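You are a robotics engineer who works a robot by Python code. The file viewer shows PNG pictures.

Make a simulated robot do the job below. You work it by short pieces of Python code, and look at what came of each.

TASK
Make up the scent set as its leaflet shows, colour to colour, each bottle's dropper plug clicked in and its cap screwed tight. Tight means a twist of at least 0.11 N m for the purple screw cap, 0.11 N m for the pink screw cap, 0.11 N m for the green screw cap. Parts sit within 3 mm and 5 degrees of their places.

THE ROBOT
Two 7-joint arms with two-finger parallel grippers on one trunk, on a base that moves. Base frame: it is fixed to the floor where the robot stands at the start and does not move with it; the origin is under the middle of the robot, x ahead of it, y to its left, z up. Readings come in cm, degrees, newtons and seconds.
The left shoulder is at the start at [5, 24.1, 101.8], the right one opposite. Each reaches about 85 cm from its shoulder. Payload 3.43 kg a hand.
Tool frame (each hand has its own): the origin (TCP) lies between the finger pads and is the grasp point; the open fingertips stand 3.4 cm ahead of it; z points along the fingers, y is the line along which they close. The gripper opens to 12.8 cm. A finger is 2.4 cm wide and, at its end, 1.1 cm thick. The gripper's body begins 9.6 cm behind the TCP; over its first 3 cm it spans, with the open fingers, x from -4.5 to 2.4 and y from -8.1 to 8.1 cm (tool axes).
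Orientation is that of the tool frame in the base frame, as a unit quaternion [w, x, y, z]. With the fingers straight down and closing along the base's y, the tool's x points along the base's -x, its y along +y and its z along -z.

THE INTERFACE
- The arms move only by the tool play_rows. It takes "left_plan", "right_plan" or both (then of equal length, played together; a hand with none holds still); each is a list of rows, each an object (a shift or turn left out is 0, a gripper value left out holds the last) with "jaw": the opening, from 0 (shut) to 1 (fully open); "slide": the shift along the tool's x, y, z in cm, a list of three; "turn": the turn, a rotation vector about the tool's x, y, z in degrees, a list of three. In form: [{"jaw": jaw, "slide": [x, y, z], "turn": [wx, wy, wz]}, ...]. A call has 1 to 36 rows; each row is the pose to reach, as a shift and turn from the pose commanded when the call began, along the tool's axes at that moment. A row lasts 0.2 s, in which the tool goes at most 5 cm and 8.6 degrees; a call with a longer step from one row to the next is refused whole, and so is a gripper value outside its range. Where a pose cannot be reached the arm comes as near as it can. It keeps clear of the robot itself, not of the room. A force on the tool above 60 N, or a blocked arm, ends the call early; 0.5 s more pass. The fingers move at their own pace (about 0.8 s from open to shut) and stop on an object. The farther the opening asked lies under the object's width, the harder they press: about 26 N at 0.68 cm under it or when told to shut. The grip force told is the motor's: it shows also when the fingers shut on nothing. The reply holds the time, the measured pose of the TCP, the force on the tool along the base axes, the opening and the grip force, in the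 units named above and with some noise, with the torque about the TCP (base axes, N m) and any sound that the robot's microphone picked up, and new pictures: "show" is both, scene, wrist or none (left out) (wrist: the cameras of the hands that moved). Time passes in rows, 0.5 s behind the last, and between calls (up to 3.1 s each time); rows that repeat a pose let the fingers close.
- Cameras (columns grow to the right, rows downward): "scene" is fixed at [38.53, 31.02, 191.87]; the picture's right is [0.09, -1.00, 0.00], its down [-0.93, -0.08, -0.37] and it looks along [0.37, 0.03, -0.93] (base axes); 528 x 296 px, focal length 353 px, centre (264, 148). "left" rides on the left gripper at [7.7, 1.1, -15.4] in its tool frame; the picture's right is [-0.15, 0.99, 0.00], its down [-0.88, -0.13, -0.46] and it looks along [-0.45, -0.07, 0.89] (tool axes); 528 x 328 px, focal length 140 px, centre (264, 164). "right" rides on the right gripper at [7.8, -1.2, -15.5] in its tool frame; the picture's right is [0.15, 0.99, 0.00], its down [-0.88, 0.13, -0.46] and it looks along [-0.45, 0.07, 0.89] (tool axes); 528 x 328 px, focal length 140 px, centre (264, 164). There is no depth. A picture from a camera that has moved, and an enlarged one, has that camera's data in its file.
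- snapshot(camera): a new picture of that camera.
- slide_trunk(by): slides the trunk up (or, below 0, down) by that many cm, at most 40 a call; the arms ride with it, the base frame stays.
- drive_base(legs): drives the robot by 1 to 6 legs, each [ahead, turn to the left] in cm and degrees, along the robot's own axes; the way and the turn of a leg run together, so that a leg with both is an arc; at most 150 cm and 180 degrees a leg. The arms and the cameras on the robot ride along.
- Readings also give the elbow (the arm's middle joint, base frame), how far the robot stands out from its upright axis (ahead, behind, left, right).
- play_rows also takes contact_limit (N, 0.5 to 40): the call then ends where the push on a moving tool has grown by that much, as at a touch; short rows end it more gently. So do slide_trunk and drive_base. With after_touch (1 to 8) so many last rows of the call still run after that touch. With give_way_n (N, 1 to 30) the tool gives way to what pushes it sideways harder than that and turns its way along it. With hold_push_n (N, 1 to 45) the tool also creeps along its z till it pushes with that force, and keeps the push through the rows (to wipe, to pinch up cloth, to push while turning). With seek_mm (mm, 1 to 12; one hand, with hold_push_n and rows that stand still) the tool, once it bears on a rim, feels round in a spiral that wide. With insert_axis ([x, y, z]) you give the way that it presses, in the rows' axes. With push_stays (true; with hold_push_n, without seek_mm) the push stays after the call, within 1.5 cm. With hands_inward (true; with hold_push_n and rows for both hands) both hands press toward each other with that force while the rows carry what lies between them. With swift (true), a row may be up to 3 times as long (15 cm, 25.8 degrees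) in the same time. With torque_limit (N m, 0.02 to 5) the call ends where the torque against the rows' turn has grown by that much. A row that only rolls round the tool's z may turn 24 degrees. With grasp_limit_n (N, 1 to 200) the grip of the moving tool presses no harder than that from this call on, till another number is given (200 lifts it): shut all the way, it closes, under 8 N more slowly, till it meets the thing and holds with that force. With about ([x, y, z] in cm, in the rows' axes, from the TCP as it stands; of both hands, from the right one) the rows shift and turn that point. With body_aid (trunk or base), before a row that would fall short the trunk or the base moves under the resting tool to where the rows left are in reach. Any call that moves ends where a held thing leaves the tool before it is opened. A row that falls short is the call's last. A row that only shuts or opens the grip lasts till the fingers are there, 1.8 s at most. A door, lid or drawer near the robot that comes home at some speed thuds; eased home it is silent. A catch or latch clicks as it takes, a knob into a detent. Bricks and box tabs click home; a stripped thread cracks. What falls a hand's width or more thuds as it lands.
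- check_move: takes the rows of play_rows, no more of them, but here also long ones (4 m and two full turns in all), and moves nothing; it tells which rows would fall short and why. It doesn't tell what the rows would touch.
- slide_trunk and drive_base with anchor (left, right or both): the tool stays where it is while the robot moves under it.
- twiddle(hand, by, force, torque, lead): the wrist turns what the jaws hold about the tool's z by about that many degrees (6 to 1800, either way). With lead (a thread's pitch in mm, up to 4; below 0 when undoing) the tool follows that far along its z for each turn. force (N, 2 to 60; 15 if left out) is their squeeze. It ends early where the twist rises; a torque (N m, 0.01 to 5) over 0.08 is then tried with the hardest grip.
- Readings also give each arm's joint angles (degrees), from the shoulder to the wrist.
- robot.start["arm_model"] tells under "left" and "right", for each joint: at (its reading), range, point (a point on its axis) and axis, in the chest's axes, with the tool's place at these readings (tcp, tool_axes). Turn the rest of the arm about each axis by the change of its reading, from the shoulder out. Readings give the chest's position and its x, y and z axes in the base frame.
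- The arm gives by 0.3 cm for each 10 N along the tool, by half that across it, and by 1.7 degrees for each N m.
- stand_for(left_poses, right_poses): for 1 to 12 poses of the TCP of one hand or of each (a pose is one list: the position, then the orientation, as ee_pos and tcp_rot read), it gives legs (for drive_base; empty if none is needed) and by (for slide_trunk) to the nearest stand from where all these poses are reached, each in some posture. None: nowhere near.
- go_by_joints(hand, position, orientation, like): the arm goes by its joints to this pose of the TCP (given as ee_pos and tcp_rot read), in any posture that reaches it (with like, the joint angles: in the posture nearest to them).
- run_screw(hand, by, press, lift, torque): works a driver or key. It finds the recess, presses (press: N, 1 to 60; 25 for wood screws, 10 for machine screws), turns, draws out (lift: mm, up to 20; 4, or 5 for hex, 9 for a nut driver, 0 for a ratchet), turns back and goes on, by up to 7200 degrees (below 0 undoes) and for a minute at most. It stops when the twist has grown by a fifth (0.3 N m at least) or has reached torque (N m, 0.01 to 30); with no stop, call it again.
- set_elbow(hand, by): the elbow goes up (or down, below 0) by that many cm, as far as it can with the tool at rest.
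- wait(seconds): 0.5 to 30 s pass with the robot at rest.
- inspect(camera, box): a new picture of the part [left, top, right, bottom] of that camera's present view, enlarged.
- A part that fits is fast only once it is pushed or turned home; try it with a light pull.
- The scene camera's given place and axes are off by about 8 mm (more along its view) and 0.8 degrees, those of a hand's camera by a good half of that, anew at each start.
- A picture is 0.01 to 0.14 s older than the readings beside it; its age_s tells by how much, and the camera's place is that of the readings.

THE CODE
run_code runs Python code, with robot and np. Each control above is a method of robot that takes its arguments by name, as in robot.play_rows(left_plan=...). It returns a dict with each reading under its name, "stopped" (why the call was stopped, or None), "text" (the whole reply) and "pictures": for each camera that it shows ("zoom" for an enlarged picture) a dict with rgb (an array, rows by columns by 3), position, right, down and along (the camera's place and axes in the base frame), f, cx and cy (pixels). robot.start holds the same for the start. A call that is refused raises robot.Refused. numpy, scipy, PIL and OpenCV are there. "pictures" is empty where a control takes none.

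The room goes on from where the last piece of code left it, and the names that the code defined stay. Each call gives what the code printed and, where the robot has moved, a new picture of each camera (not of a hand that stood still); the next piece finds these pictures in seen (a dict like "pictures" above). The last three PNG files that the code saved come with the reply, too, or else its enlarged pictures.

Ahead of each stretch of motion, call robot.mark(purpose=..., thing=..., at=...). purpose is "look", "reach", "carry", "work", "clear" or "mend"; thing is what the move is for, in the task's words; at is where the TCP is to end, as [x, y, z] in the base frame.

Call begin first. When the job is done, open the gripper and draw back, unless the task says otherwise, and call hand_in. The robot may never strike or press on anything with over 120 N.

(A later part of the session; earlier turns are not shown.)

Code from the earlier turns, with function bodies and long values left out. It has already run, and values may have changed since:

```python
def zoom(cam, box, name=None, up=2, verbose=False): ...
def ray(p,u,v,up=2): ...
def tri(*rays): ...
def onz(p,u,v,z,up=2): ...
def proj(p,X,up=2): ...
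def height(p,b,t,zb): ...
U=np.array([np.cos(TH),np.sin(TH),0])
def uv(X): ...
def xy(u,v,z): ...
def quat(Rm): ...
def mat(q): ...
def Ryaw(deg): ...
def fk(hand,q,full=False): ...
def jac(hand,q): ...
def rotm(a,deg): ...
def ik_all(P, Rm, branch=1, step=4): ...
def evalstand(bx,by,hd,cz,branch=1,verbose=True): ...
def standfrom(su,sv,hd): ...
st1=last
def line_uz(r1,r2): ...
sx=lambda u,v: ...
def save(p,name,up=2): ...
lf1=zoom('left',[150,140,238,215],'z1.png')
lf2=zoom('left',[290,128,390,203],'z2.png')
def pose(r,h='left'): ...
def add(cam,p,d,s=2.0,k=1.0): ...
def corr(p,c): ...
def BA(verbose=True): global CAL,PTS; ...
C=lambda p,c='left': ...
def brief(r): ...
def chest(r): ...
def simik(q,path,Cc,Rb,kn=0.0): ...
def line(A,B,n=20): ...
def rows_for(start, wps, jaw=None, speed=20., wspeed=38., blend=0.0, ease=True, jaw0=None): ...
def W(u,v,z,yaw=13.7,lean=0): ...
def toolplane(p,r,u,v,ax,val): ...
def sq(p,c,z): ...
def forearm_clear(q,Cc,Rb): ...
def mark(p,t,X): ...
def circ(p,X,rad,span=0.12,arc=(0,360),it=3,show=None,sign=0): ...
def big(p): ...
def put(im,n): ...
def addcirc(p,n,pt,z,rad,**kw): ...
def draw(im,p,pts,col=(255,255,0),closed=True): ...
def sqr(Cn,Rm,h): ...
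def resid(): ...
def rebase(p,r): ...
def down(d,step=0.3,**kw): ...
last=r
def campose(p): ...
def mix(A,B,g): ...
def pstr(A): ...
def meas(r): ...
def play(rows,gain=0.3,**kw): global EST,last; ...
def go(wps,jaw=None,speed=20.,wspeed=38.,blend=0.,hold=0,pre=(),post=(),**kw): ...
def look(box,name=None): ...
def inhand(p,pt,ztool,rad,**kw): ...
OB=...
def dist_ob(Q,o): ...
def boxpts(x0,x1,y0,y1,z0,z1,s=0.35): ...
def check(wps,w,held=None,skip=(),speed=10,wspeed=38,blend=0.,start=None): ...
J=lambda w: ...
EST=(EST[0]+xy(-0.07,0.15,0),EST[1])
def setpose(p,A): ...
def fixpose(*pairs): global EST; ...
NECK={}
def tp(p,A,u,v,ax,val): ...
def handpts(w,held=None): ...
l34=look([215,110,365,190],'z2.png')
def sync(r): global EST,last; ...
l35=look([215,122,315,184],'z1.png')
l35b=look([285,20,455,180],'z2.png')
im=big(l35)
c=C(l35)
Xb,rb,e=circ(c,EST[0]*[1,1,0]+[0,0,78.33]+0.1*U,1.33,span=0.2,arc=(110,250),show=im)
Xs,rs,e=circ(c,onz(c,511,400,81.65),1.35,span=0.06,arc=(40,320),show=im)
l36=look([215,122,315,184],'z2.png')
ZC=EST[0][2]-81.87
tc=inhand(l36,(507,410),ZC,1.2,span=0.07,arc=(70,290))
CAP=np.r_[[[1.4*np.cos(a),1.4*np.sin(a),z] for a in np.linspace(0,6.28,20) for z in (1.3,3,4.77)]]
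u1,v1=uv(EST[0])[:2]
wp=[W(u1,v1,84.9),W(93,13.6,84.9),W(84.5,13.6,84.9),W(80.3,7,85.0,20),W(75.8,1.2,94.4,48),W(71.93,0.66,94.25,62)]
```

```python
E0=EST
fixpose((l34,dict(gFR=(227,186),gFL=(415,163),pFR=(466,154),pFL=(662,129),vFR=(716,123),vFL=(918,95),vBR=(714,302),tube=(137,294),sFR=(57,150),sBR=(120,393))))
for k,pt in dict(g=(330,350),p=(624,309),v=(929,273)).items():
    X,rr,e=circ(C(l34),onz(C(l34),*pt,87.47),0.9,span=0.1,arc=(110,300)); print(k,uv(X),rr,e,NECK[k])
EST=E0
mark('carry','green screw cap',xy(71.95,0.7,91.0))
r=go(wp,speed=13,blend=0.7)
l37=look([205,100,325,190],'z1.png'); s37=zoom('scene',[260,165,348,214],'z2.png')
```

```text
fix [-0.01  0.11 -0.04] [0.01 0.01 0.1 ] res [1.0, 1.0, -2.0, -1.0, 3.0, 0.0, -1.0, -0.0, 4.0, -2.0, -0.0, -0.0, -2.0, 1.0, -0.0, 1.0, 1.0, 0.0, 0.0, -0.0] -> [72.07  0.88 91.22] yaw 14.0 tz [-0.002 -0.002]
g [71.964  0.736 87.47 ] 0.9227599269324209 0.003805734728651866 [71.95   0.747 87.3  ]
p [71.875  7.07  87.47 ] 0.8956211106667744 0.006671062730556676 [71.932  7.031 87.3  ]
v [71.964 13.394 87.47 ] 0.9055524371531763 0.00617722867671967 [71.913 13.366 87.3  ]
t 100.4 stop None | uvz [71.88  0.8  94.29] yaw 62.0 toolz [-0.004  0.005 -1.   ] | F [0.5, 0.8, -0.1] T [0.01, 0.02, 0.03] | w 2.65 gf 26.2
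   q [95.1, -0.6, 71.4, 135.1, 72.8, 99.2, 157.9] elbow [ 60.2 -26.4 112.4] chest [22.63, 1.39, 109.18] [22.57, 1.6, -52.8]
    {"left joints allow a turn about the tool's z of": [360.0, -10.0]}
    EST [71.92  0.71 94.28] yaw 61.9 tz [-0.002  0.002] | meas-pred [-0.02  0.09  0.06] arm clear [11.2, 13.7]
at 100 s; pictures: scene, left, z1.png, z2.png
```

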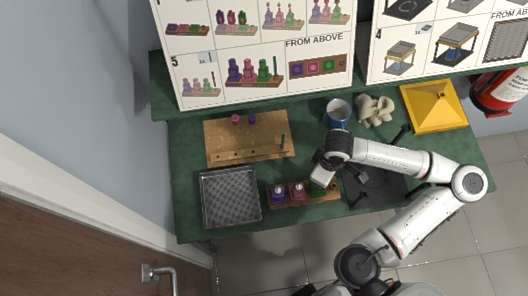

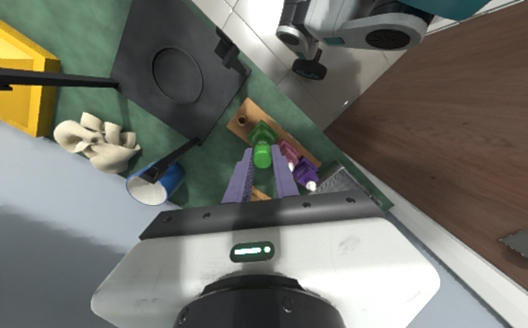

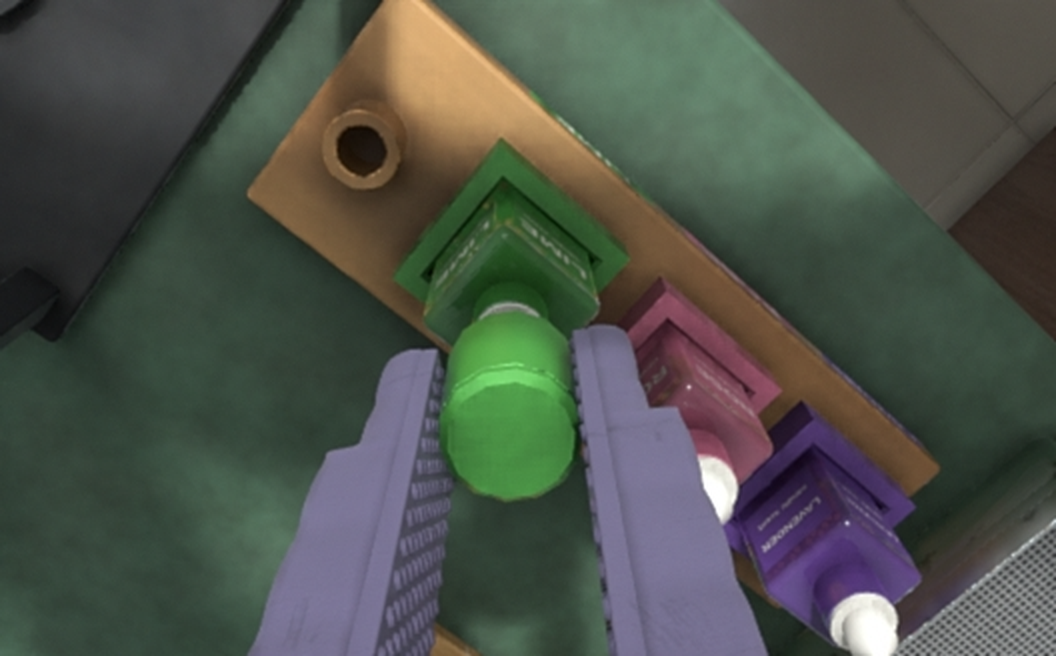

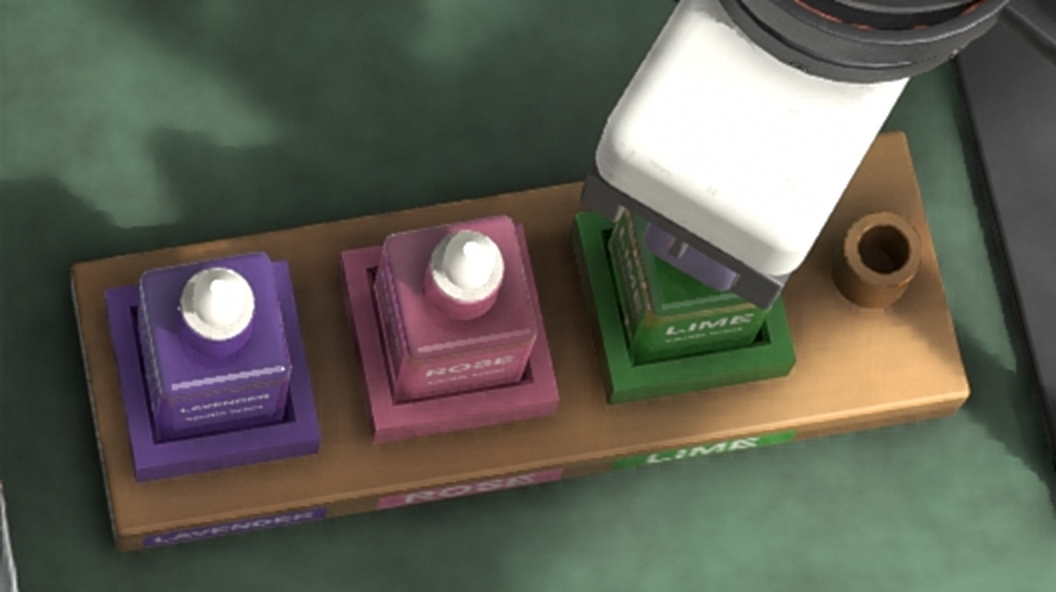

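```python
NECK['g'][:2]=(71.96,0.74); NECK['p'][:2]=(71.9,7.06); NECK['v'][:2]=(71.97,13.42)
fixpose((l37,dict(tube=(361,151),sBR=(246,195),gFR=(502,148),gBR=(393,279),gFL=(630,261),pFL=(782,392),vFL=(916,507))))
def over(k,t,z,yaw):
    Rm=Ryaw(yaw); return (xy(NECK[k][0],NECK[k][1],z)-Rm@[t[0],t[1],0],Rm)
r=go([over('g',tc,94.0,62),over('g',tc,90.2,62)],speed=2.3,contact_limit=4)
l38=look([215,115,315,185],'z1.png')
```

```text
fix [-0.04 -0.03  0.02] [ 0.02  0.02 -0.03] res [0.0, -0.0, 1.0, 0.0, -1.0, -0.0, -1.0, 1.0, 1.0, -1.0, 0.0, -1.0, 0.0, 2.0] -> [71.88  0.68 94.3 ] yaw 61.9 tz [-0.002  0.003]
t 102.3 stop stopped in row 7 (left hand): the force on the tool changed by as much as was asked; the commanded pose now lies on the row's line, as far along as the tool got | uvz [71.75  0.75 92.05] yaw 62.0 toolz [-0.003  0.001 -1.   ] | F [-0.3, -0.4, 1.3] T [0.04, -0.01, -0.01] | w 2.65 gf 26.1
   q [92.8, -0.7, 75.5, 136.6, 77.2, 97.7, 157.4] elbow [ 59.9 -26.9 111.3] chest [22.61, 1.4, 109.17] [22.57, 1.6, -52.8]
    {"left joints allow a turn about the tool's z of": [360.0, -10.0], 'stopped in row 7 (left hand)': "the force on the tool changed by as much as was asked; the commanded pose now lies on the row's line, as far along as the tool got"}
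    EST [71.82  0.72 92.04] yaw 62.0 tz [-0.002  0.001] | meas-pred [-0.18  0.01  0.  ] arm clear [11.2, 12.4]
at 102 s; pictures: scene, left, z1.png
```

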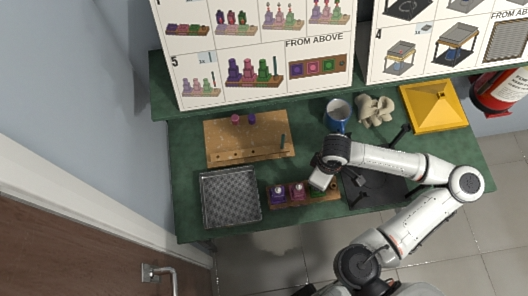

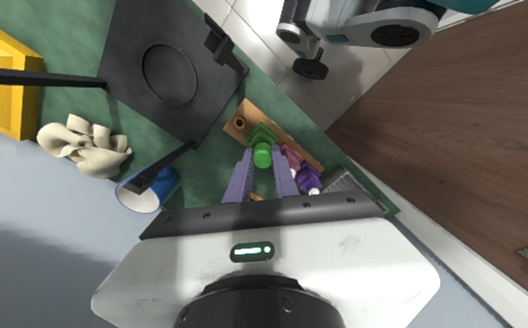

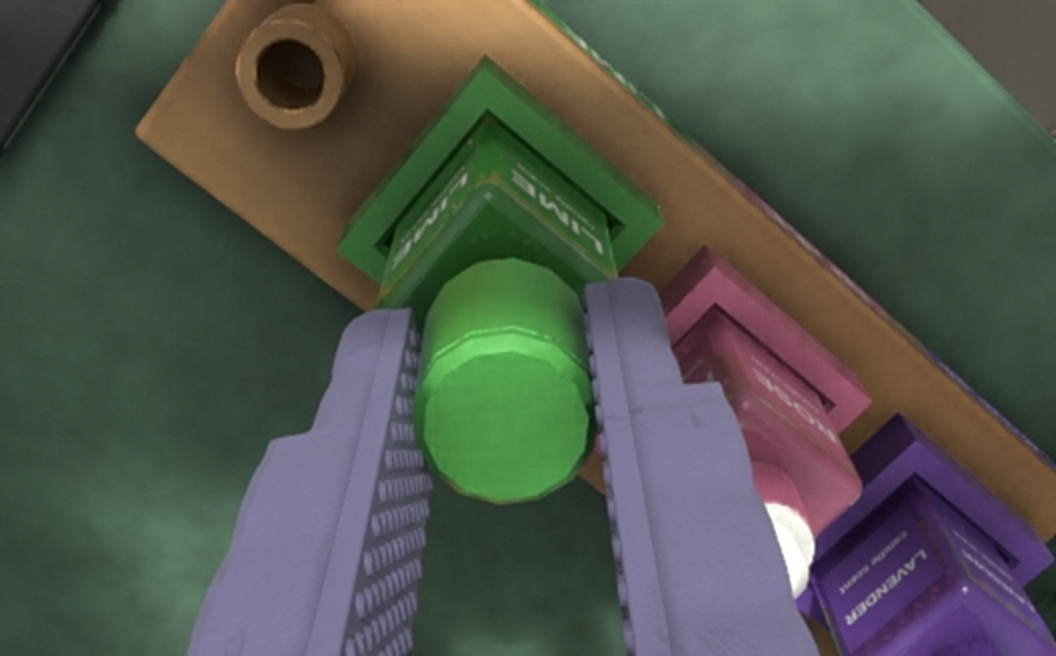

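```python
fixpose((l38,dict(tube=(290,74),sBR=(134,131),gFR=(485,70),gBR=(336,247),gFL=(664,222),pFL=(872,401),vFL=(1052,558))))
t=inhand(l38,(506,425),ZC,1.2,span=0.07,arc=(70,290))
print('cap bottom centre',uv(EST[0]+EST[1]@[tc[0],tc[1],4.73]),NECK['g'])
print('bottle FR corner now',uv(onz(C(l38),489,196,85.6)),'before',uv(onz(C(l37),503,224,85.6)))
```

```text
fix [-0.02  0.08  0.05] [ 0.09  0.02 -0.01] res [1.0, -2.0, 1.0, 1.0, -1.0, -2.0, -1.0, 2.0, -0.0, 1.0, -1.0, -0.0, 1.0, 1.0] -> [71.8   0.79 92.08] yaw 61.9 tz [-0.002  0.002]
in hand [-0.05  -0.011  1.186] 1.203 0.007 world [71.842  0.827 90.897]
cap bottom centre [71.831  0.831 87.353] [71.96  0.74 87.3 ]
bottle FR corner now [70.539 -0.708 85.6  ] before [70.317 -0.959 85.6  ]
at 102 s; pictures: none, as the robot has not moved
```

```python
r=go([over('g',tc,92.2,62),over('g',tc,90.2,62)],speed=1.3,contact_limit=5)
l39=look([215,115,315,185],'z1.png')
```

```text
t 103.8 stop stopped in row 5 (left hand): the force on the tool changed by as much as was asked; the commanded pose now lies on the row's line, as far along as the tool got | uvz [71.93  0.7  91.73] yaw 62.4 toolz [ 0.008  0.002 -1.   ] | F [0.4, 0.7, 1.5] T [0.0, 0.0, 0.03] | w 2.65 gf 26.1
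   q [92.5, -0.8, 75.9, 136.7, 78.2, 97.6, 158.1] elbow [ 60.2 -26.6 111. ] chest [22.61, 1.4, 109.17] [22.57, 1.6, -52.8]
    {"left joints allow a turn about the tool's z of": [360.0, -10.0], 'stopped in row 5 (left hand)': "the force on the tool changed by as much as was asked; the commanded pose now lies on the row's line, as far along as the tool got"}
    EST [71.96  0.7  91.81] yaw 62.2 tz [0.004 0.001] | meas-pred [ 0.07 -0.03  0.  ] arm clear [11.2, 12.3]
at 104 s; pictures: scene, z1.png
```

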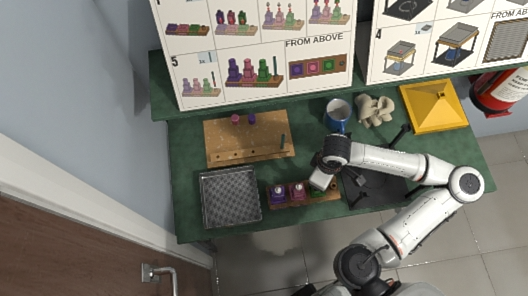

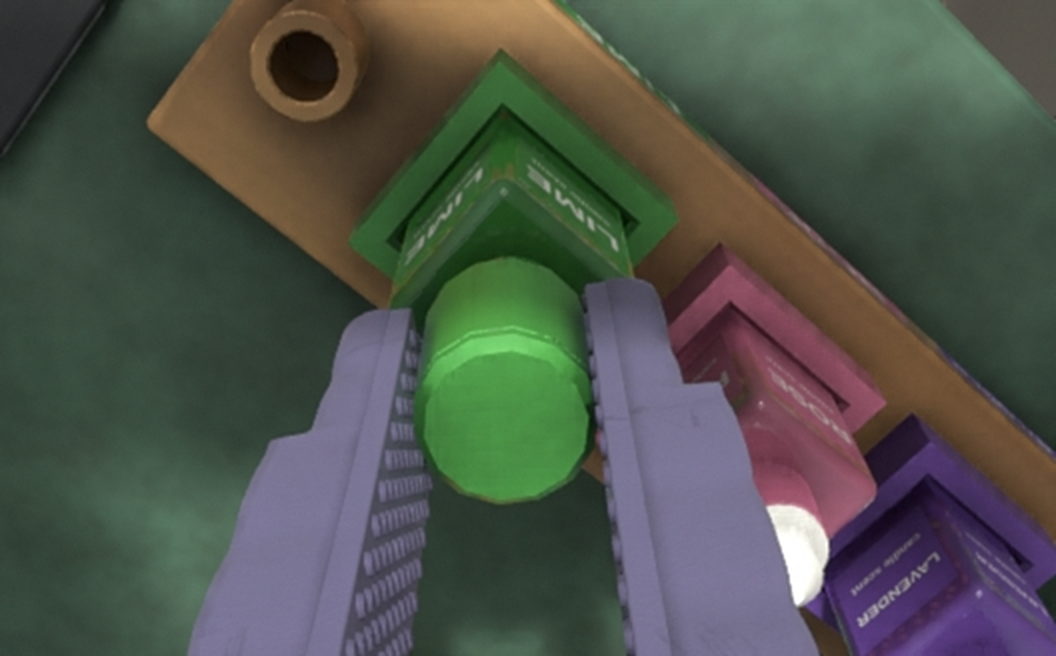

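```python
fixpose((l39,dict(tube=(303,66),sBR=(146,124),gFR=(500,64),gBR=(348,242),gFL=(680,218),pFL=(887,404))))
print('cap bottom centre',uv(EST[0]+EST[1]@[tc[0],tc[1],4.73]),NECK['g'])
print('bottle FR corner now',uv(onz(C(l39),504,190,85.6)))
im=big(l39); c=C(l39)
draw(im,c,sqr(xy(71.96,0.74,85.45),Ryaw(13.7),1.7)); put(im,'z1.png')
a=zoom('right',[450,0,528,55],'z2.png'); s39=zoom('scene',[280,160,368,209],'z3.png')
```

```text
fix [ 0.08 -0.01  0.01] [-0.01 -0.05  0.09] res [1.0, -0.0, -0.0, 0.0, -0.0, -1.0, -1.0, 2.0, -0.0, 2.0, 0.0, -2.0] -> [72.05  0.69 91.82] yaw 62.3 tz [0.005 0.001]
cap bottom centre [72.105  0.718 87.09 ] [71.96  0.74 87.3 ]
bottle FR corner now [70.519 -0.746 85.6  ]
at 104 s; pictures: z1.png, z2.png, z3.png
```

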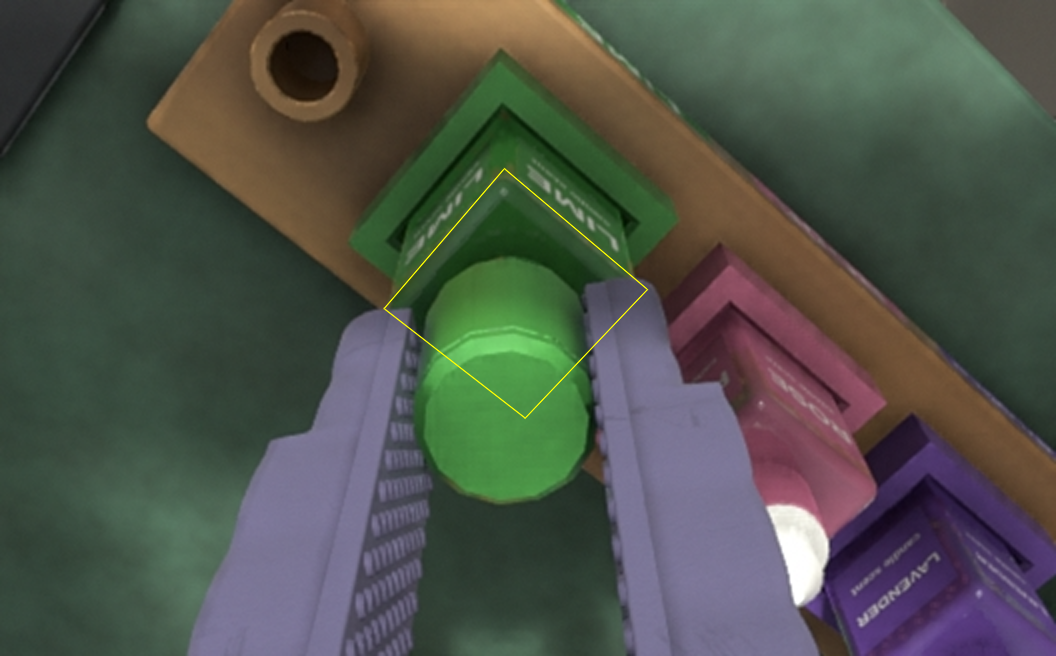

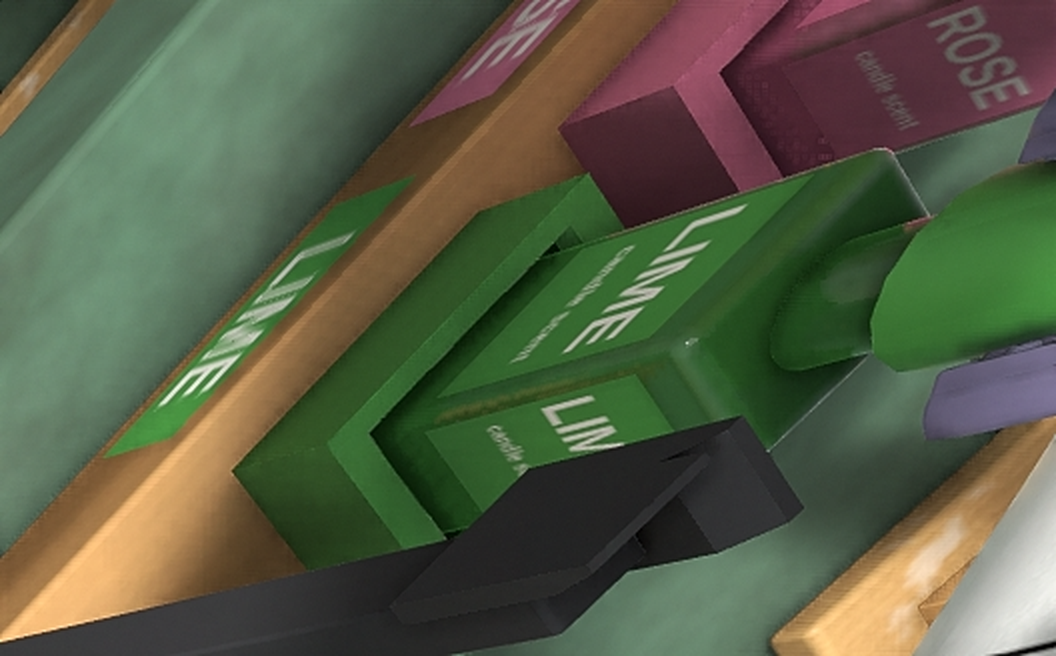

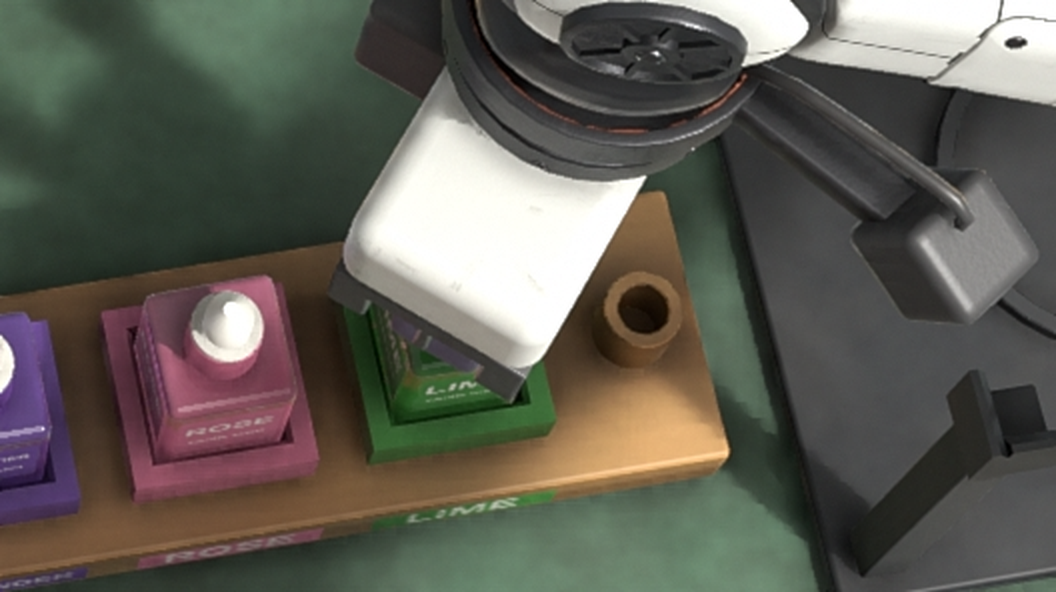

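```python
mark('work','green screw cap',xy(71.95,0.72,90.6))
r=play([{'slide':[0,0,0]}]*4,hold_push_n=8,seek_mm=2.5)
l40=look([215,115,315,185],'z1.png'); a=zoom('right',[450,0,528,55],'z2.png')
```

```text
t 106.5 stop stopped in row 4 (left hand): it sank and bears again, or is held from two sides; the commanded pose is now the measured one | uvz [72.07  0.76 90.91] yaw 62.3 toolz [-0.006 -0.002 -1.   ] | F [0.6, -0.7, -0.2] T [0.0, -0.03, 0.0] | w 2.65 gf 26.3
   q [91.8, -0.3, 77.7, 136.5, 79.5, 97.3, 158.0] elbow [ 60.1 -26.7 110.4] chest [22.61, 1.4, 109.17] [22.57, 1.6, -52.8]
    {'left_mean force': [0.09, 0.05, 4.58], 'right_mean force': [-0.02, 0.19, 0.05], "left joints allow a turn about the tool's z of": [360.0, -10.0], 'the left tool went since the first touch': [0.02, 0.1, -0.83], 'stopped in row 4 (left hand)': 'it sank and bears again, or is held from two sides; the commanded pose is now the measured one'}
    EST [72.08  0.8  90.94] yaw 62.3 tz [-0.001 -0.001] | meas-pred [0. 0. 0.] arm clear [10.9, 11.8]
at 106 s; pictures: scene, left, z1.png, z2.png
```

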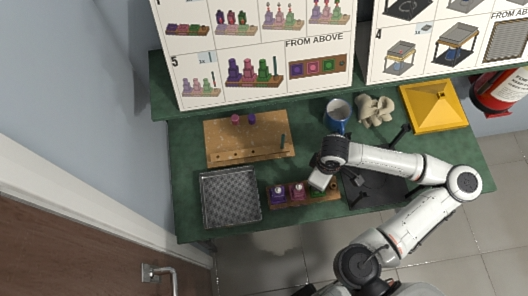

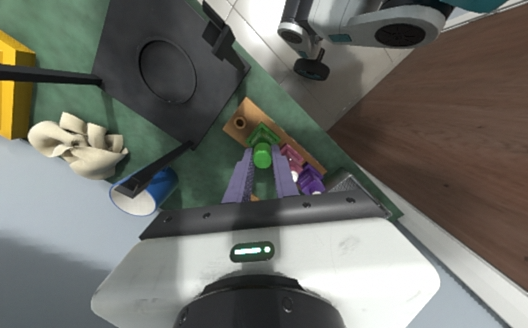

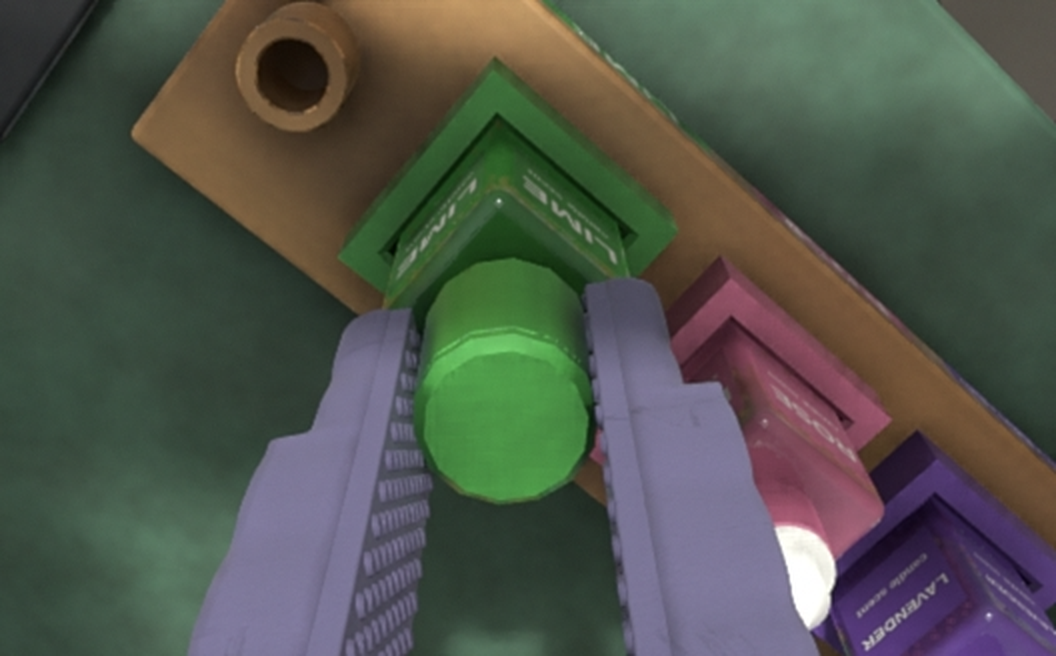

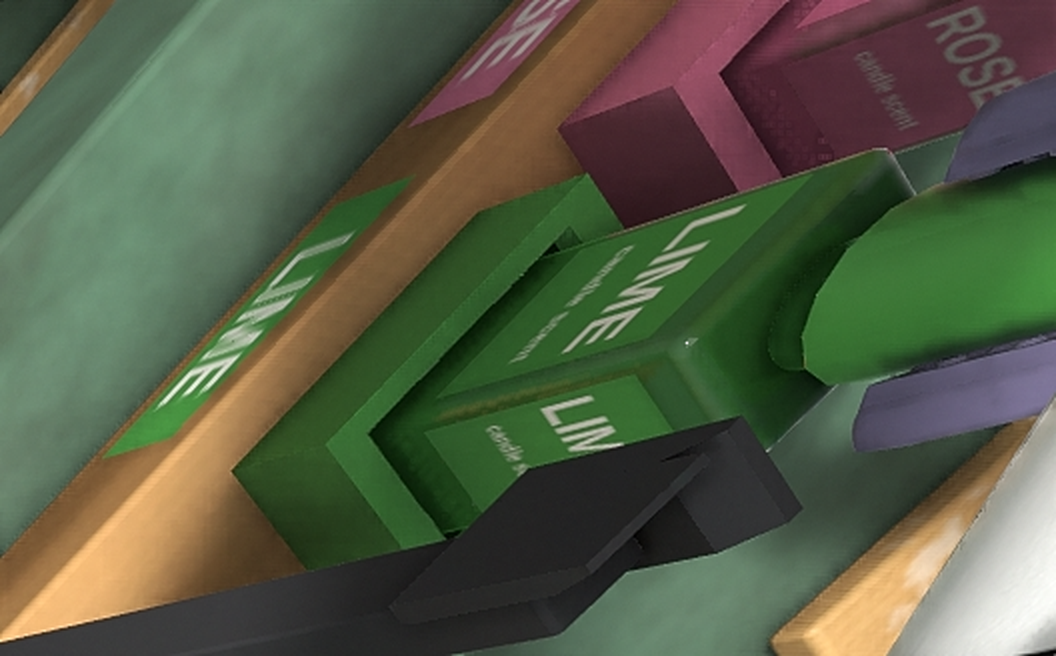

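```python
fixpose((l40,dict(tube=(293,76),sBR=(130,134),gFR=(496,73),gBR=(337,258),gFL=(680,232),pFL=(893,420))))
print('cap bottom centre',uv(EST[0]+EST[1]@[tc[0],tc[1],4.73]),NECK['g'])
def turnrows(total,step,**extra):
    n=int(np.ceil(abs(total)/step)); return [{'turn':[0,0,total*(i+1)/n],**extra} for i in range(n)]
print(robot.check_move(left_plan=turnrows(315,10))['text'])
r=play(turnrows(315,10),hold_push_n=6,torque_limit=0.07,grasp_limit_n=13)
l41=look([215,115,315,185],'z1.png'); a=zoom('right',[450,0,528,55],'z2.png')
```

```text
fix [-0.04 -0.04 -0.01] [0.01 0.01 0.03] res [0.0, -1.0, 1.0, 1.0, -1.0, -1.0, 0.0, 0.0, 0.0, 2.0, -0.0, -0.0] -> [72.04  0.76 90.93] yaw 62.3 tz [-0.001 -0.001]
cap bottom centre [72.069  0.785 86.2  ] [71.96  0.74 87.3 ]
every row is in reach
t 113.3 stop None | uvz [72.08  0.88 90.65] yaw 107.6 toolz [-0.008 -0.006 -1.   ] | F [-1.9, -0.7, 5.1] T [-0.11, 0.05, 0.04] | w 2.68 gf 13.3
   q [123.7, -2.2, 93.5, 136.4, 66.3, 65.7, -147.4] elbow [ 57.6 -22.5 126.3] chest [22.58, 1.4, 109.18] [22.57, 1.6, -52.8]
    {"left joints allow a turn about the tool's z of": [70.0, -330.0]}
    EST [72.07  0.77 90.7 ] yaw 107.5 tz [-0.004 -0.004] | meas-pred [0.05 0.01 0.  ] arm clear [10.9, 19.2]
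at 113 s; pictures: scene, left, z1.png, z2.png
```

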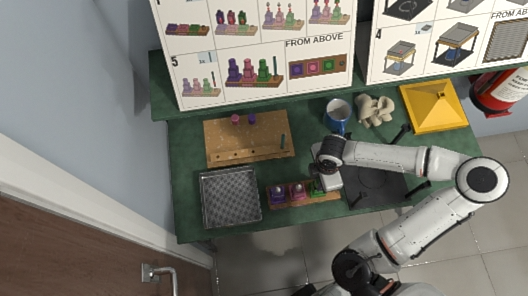

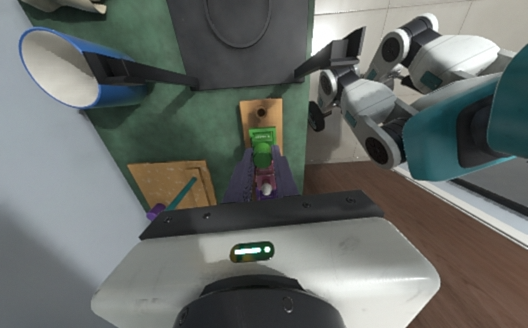

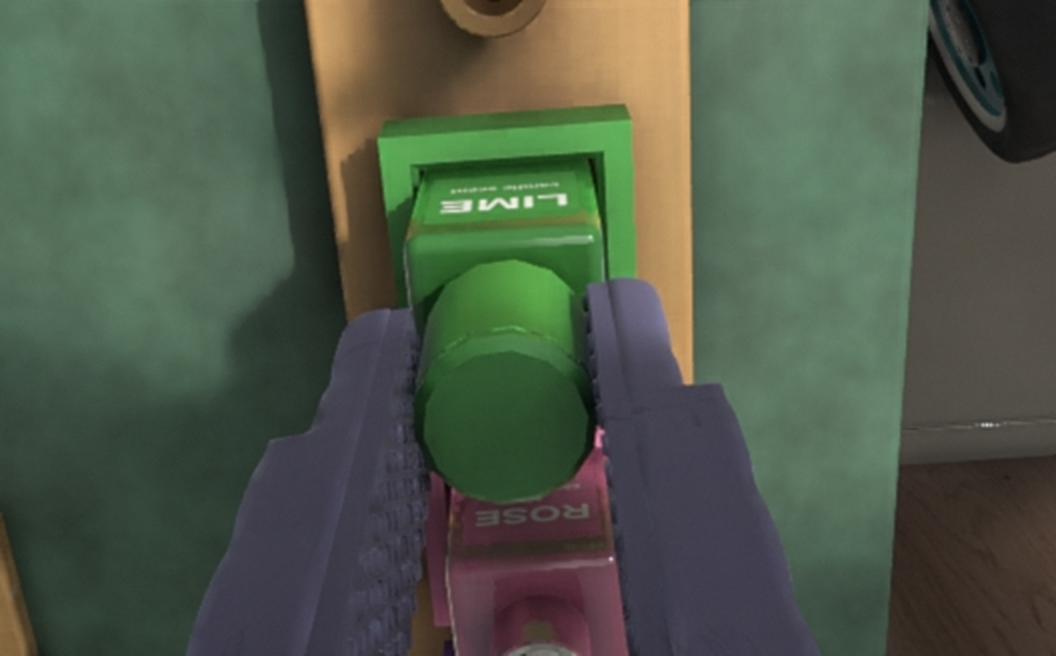

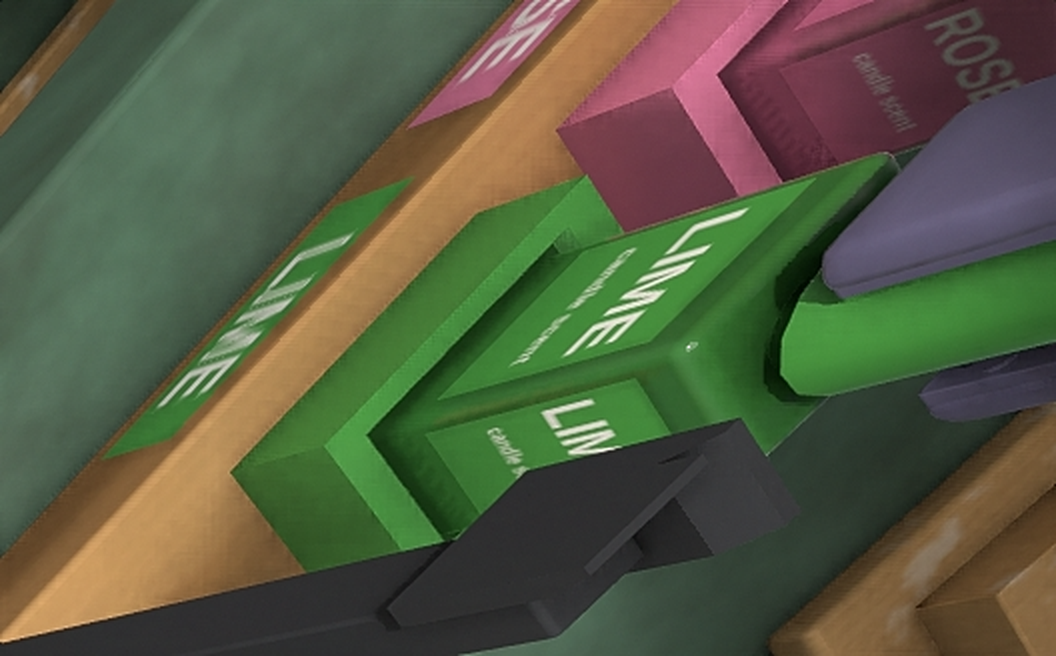

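```python
rows=[{'slide':[0,0,0],**J(3.7)}]+turnrows(-300,23.5,**J(3.7))
r=play(rows)
l42=look([215,115,315,185],'z1.png')
```

```text
t 117.4 stop None | uvz [72.07  0.76 90.43] yaw 47.5 toolz [ 0.002  0.    -1.   ] | F [-0.9, -0.1, 0.5] T [0.0, 0.06, 0.0] | w 3.68 gf 0.1
   q [90.6, -0.3, 77.9, 136.9, 80.8, 97.9, 143.1] elbow [ 60.4 -26.5 109.6] chest [22.57, 1.35, 109.01] [22.57, 1.6, -52.8]
    {"left joints allow a turn about the tool's z of": [360.0, -30.0]}
    EST [72.07  0.75 90.6 ] yaw 47.5 tz [-0.001 -0.003] | meas-pred [ 0.01 -0.04 -0.18] arm clear [11.1, 11.0]
at 117 s; pictures: scene, left, z1.png
```

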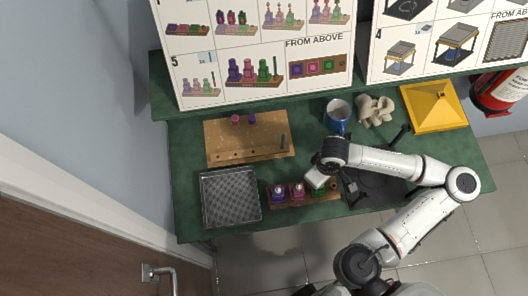

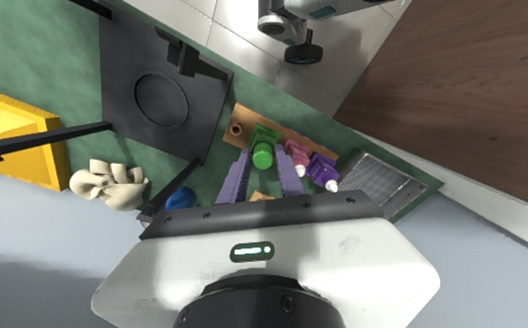

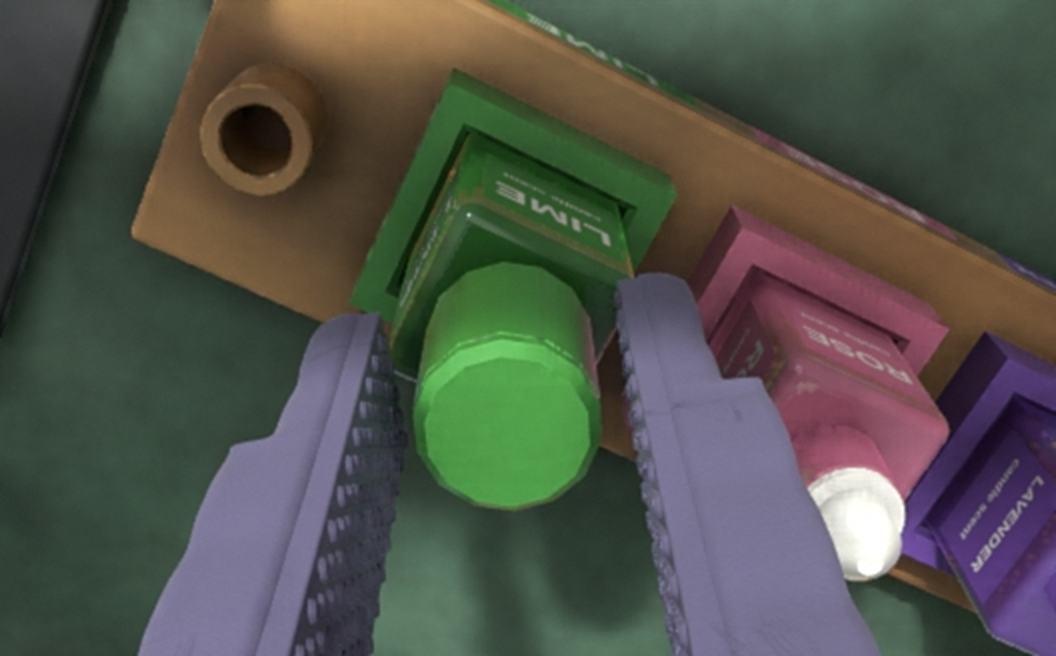

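```python
r=play([{'slide':[0,0,0],'jaw':0.0}],grasp_limit_n=15)
r=play(turnrows(240,8),hold_push_n=8,torque_limit=0.08)
l43=look([215,115,315,185],'z1.png'); a=zoom('right',[450,0,528,55],'z2.png')
```

```text
t 119.3 stop None | uvz [72.11  0.78 90.38] yaw 47.4 toolz [-0.002 -0.002 -1.   ] | F [0.5, -0.5, -0.9] T [-0.01, -0.01, 0.02] | w 2.66 gf 15.1
   q [90.6, -0.2, 78.1, 136.7, 80.8, 97.9, 143.0] elbow [ 60.5 -26.5 109.8] chest [22.57, 1.35, 109.01] [22.57, 1.6, -52.8]
    {'left_mean force': [-0.19, -0.12, 0.02], 'right_mean force': [-0.14, 0.08, -0.08], "left joints allow a turn about the tool's z of": [360.0, -30.0]}
    EST [72.1   0.74 90.51] yaw 47.5 tz [-0.001 -0.003] | meas-pred [ 0.04 -0.01 -0.16] arm clear [11.0, 11.0]
t 125.7 stop None | uvz [71.89  0.71 90.33] yaw 167.5 toolz [-0.003 -0.008 -1.   ] | F [-1.8, -0.4, 7.2] T [-0.05, 0.02, 0.02] | w 2.66 gf 14.2
   q [109.3, -2.3, 87.4, 136.7, 73.9, 78.8, -92.9] elbow [ 58.6 -25.1 119.5] chest [22.55, 1.44, 109.03] [22.57, 1.6, -52.8]
    {"left joints allow a turn about the tool's z of": [130.0, -270.0]}
    EST [72.02  0.72 90.4 ] yaw 167.5 tz [-0.003 -0.005] | meas-pred [-0.13 -0.05  0.  ] arm clear [11.0, 17.6]
at 126 s; pictures: scene, left, z1.png, z2.png
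```

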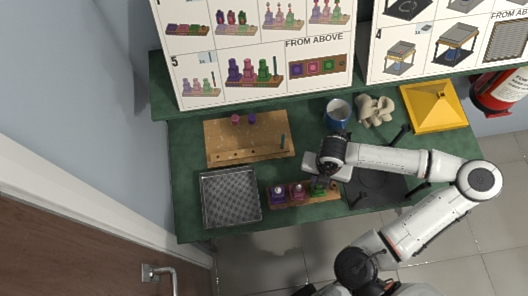

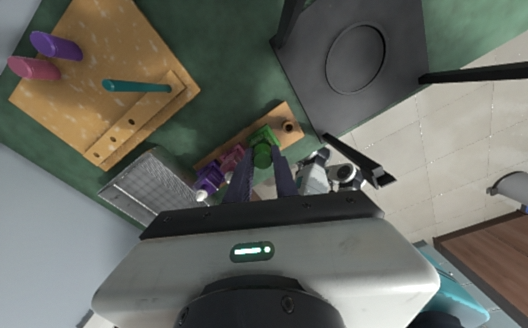

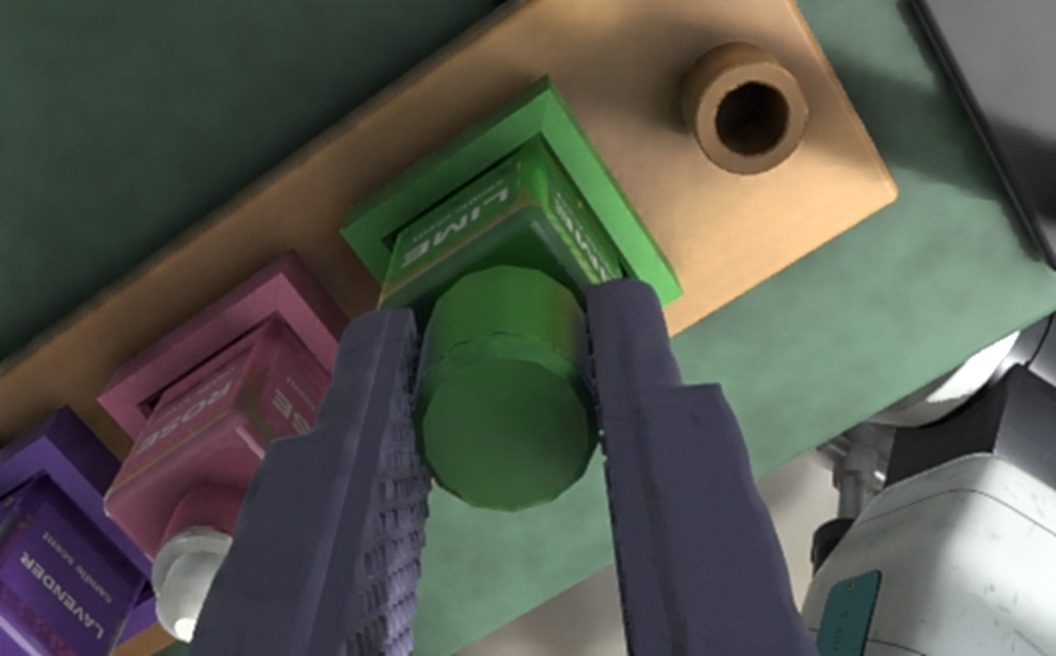

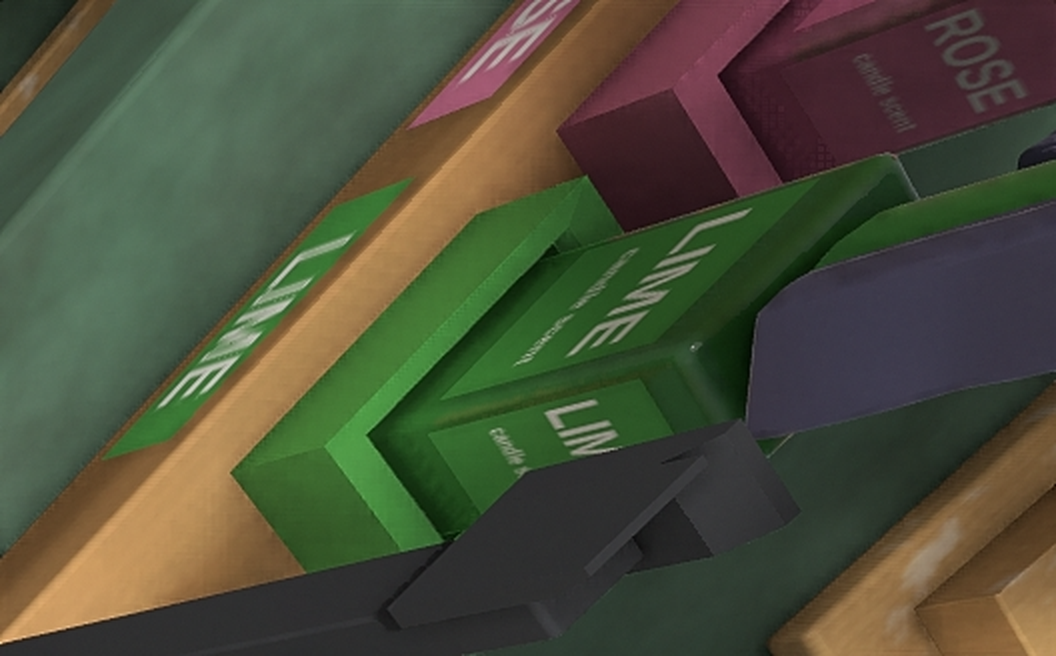

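```python
r=play(turnrows(80,8),hold_push_n=8,torque_limit=0.08)
l44=look([215,115,315,185],'z1.png'); a=zoom('right',[450,0,528,55],'z2.png')
```

```text
t 128.1 stop None | uvz [72.1   0.91 90.22] yaw 87.1 toolz [-0.003 -0.006 -1.   ] | F [-0.2, 1.4, 8.0] T [-0.05, 0.01, 0.04] | w 2.66 gf 15.0
   q [119.4, -2.3, 92.4, 136.8, 69.5, 68.8, -169.9] elbow [ 58.1 -23.4 124. ] chest [22.56, 1.44, 109.03] [22.57, 1.6, -52.8]
    {"left joints allow a turn about the tool's z of": [50.0, -350.0]}
    EST [72.02  0.76 90.25] yaw 87.3 tz [-0.003 -0.006] | meas-pred [0.   0.08 0.  ] arm clear [11.0, 18.6]
at 128 s; pictures: scene, left, z1.png, z2.png
```

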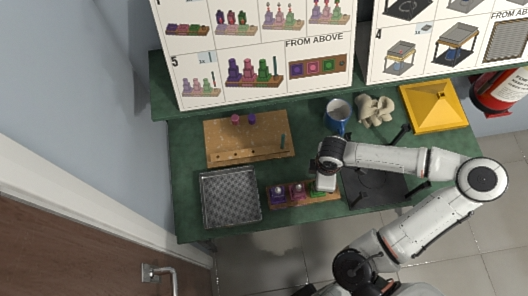

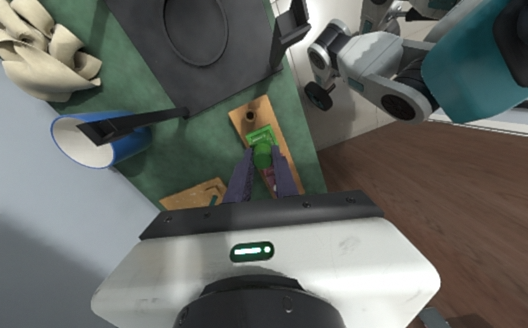

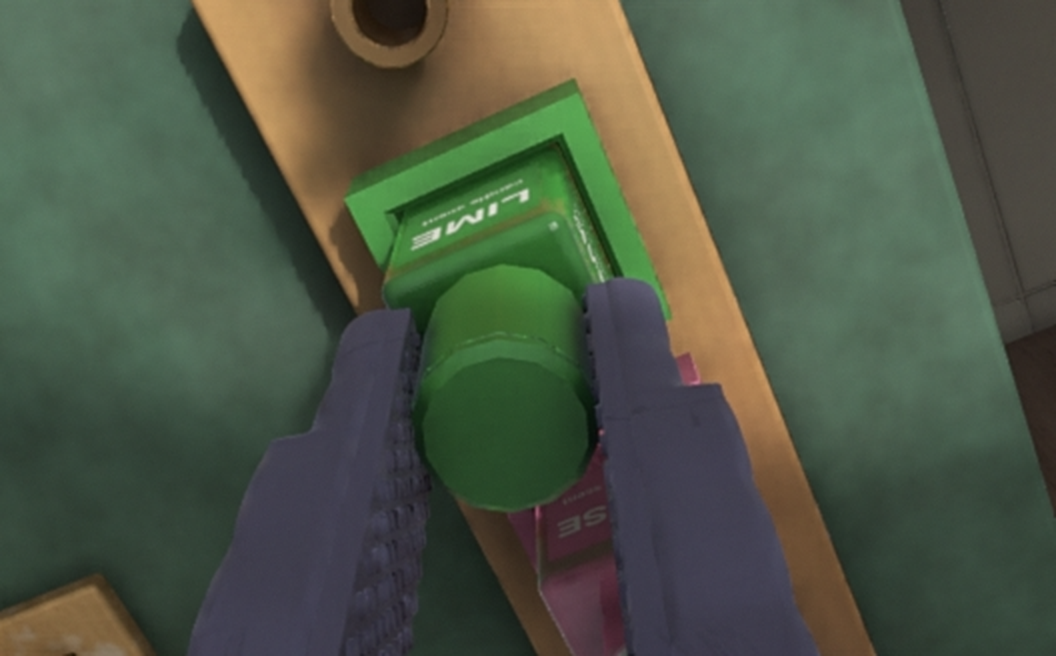

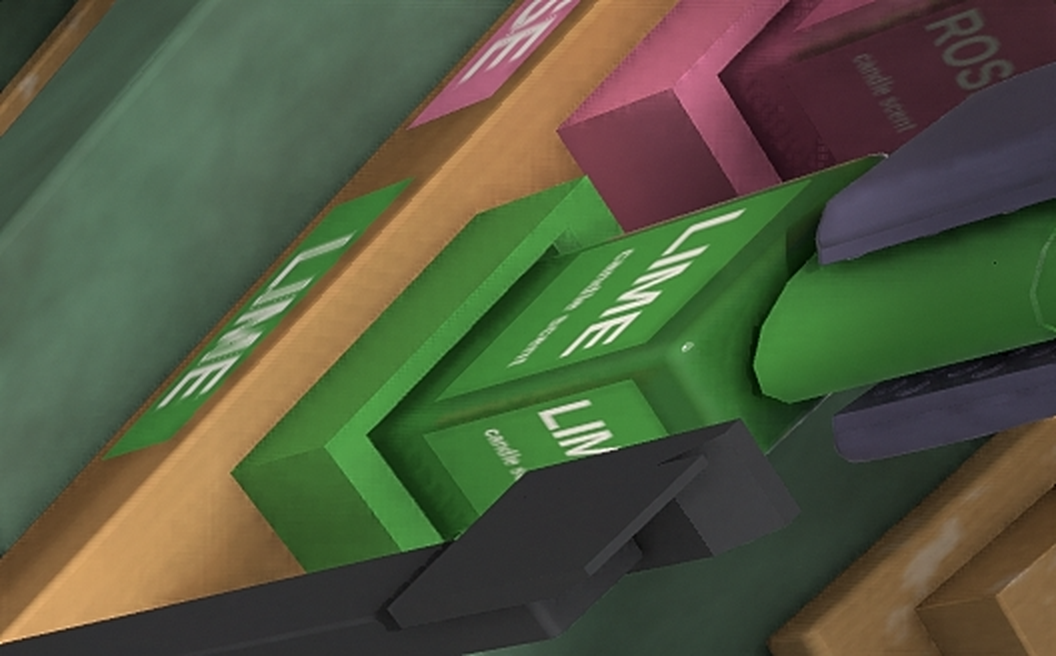

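```python
def rewind(deg,dz=-0.2,limit=15):
    rows=[{'slide':[0,0,0],**J(3.7)}]+turnrows(-deg,23.5,slide=[0,0,dz],**J(3.7))
    rows+=[{**rows[-1]},{**rows[-1],'jaw':0.0}]
    return play(rows,grasp_limit_n=limit)
r=rewind(325)
r=play(turnrows(240,8),hold_push_n=8,torque_limit=0.08)
l45=look([215,115,315,185],'z1.png'); a=zoom('right',[450,0,528,55],'z2.png')
```

```text
Traceback (most recent call last):
  File "code70", line 6, in <module>
    r=rewind(325)
  File "code70", line 5, in rewind
    return play(rows,grasp_limit_n=limit)
  File "code34", line 10, in play
    r=robot.play_rows(left_plan=rows,**kw); last=r; brief(r)
Refused: row 2 steps farther than a row can; nothing moved
at 128 s; pictures: scene
```

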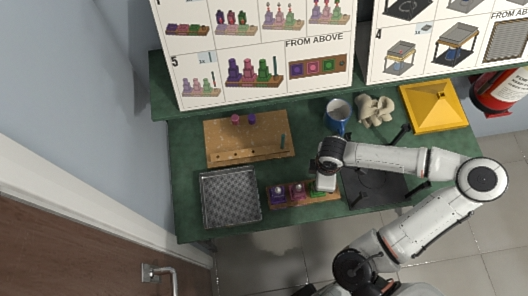

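```python
def rewind(deg,dz=-0.2,limit=15):
    n=int(np.ceil((deg-16)/23.5)); an=[8]+list(8+(deg-16)*np.arange(1,n+1)/n)+[deg]
    rows=[{'slide':[0,0,0],**J(3.7)}]+[{'turn':[0,0,-float(a)],'slide':[0,0,dz],**J(3.7)} for a in an]
    rows+=[{**rows[-1],'jaw':0.0}]
    return play(rows,grasp_limit_n=limit)
r=rewind(325)
r=play(turnrows(240,8),hold_push_n=8,torque_limit=0.08)
l45=look([215,115,315,185],'z1.png'); a=zoom('right',[450,0,528,55],'z2.png')
```

```text
t 134.0 stop None | uvz [72.03  0.74 90.13] yaw 52.1 toolz [-0.002 -0.    -1.   ] | F [0.5, -0.5, 0.2] T [0.04, 0.0, 0.03] | w 2.66 gf 15.2
   q [91.7, -0.7, 79.5, 137.0, 81.0, 95.9, 148.0] elbow [ 60.1 -26.7 110.4] chest [22.6, 1.44, 109.07] [22.57, 1.6, -52.8]
    {"left joints allow a turn about the tool's z of": [360.0, -20.0]}
    EST [72.03  0.76 90.25] yaw 52.2 tz [-0.003 -0.003] | meas-pred [ 0.   -0.01 -0.36] arm clear [11.0, 11.6]
t 136.5 stop stopped in row 10 (left hand): the torque grew by the amount asked; the commanded pose is now the measured one | uvz [72.08  0.76 90.09] yaw -16.4 toolz [ 0.001 -0.009 -1.   ] | F [-1.0, 0.0, -0.4] T [-0.02, 0.01, -0.09] | w 2.66 gf 15.0
   q [95.9, -1.3, 81.5, 137.1, 79.8, 91.9, 80.0] elbow [ 60.  -26.3 112.7] chest [22.6, 1.44, 109.05] [22.57, 1.61, -52.8]
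    {"left joints allow a turn about the tool's z of": [310.0, -90.0], 'stopped in row 10 (left hand)': 'the torque grew by the amount asked; the commanded pose is now the measured one'}
    EST [72.05  0.69 90.02] yaw -16.4 tz [ 0.002 -0.009] | meas-pred [ 0.04 -0.12  0.  ] arm clear [11.1, 13.8]
at 137 s; pictures: scene, left, z1.png, z2.png
```

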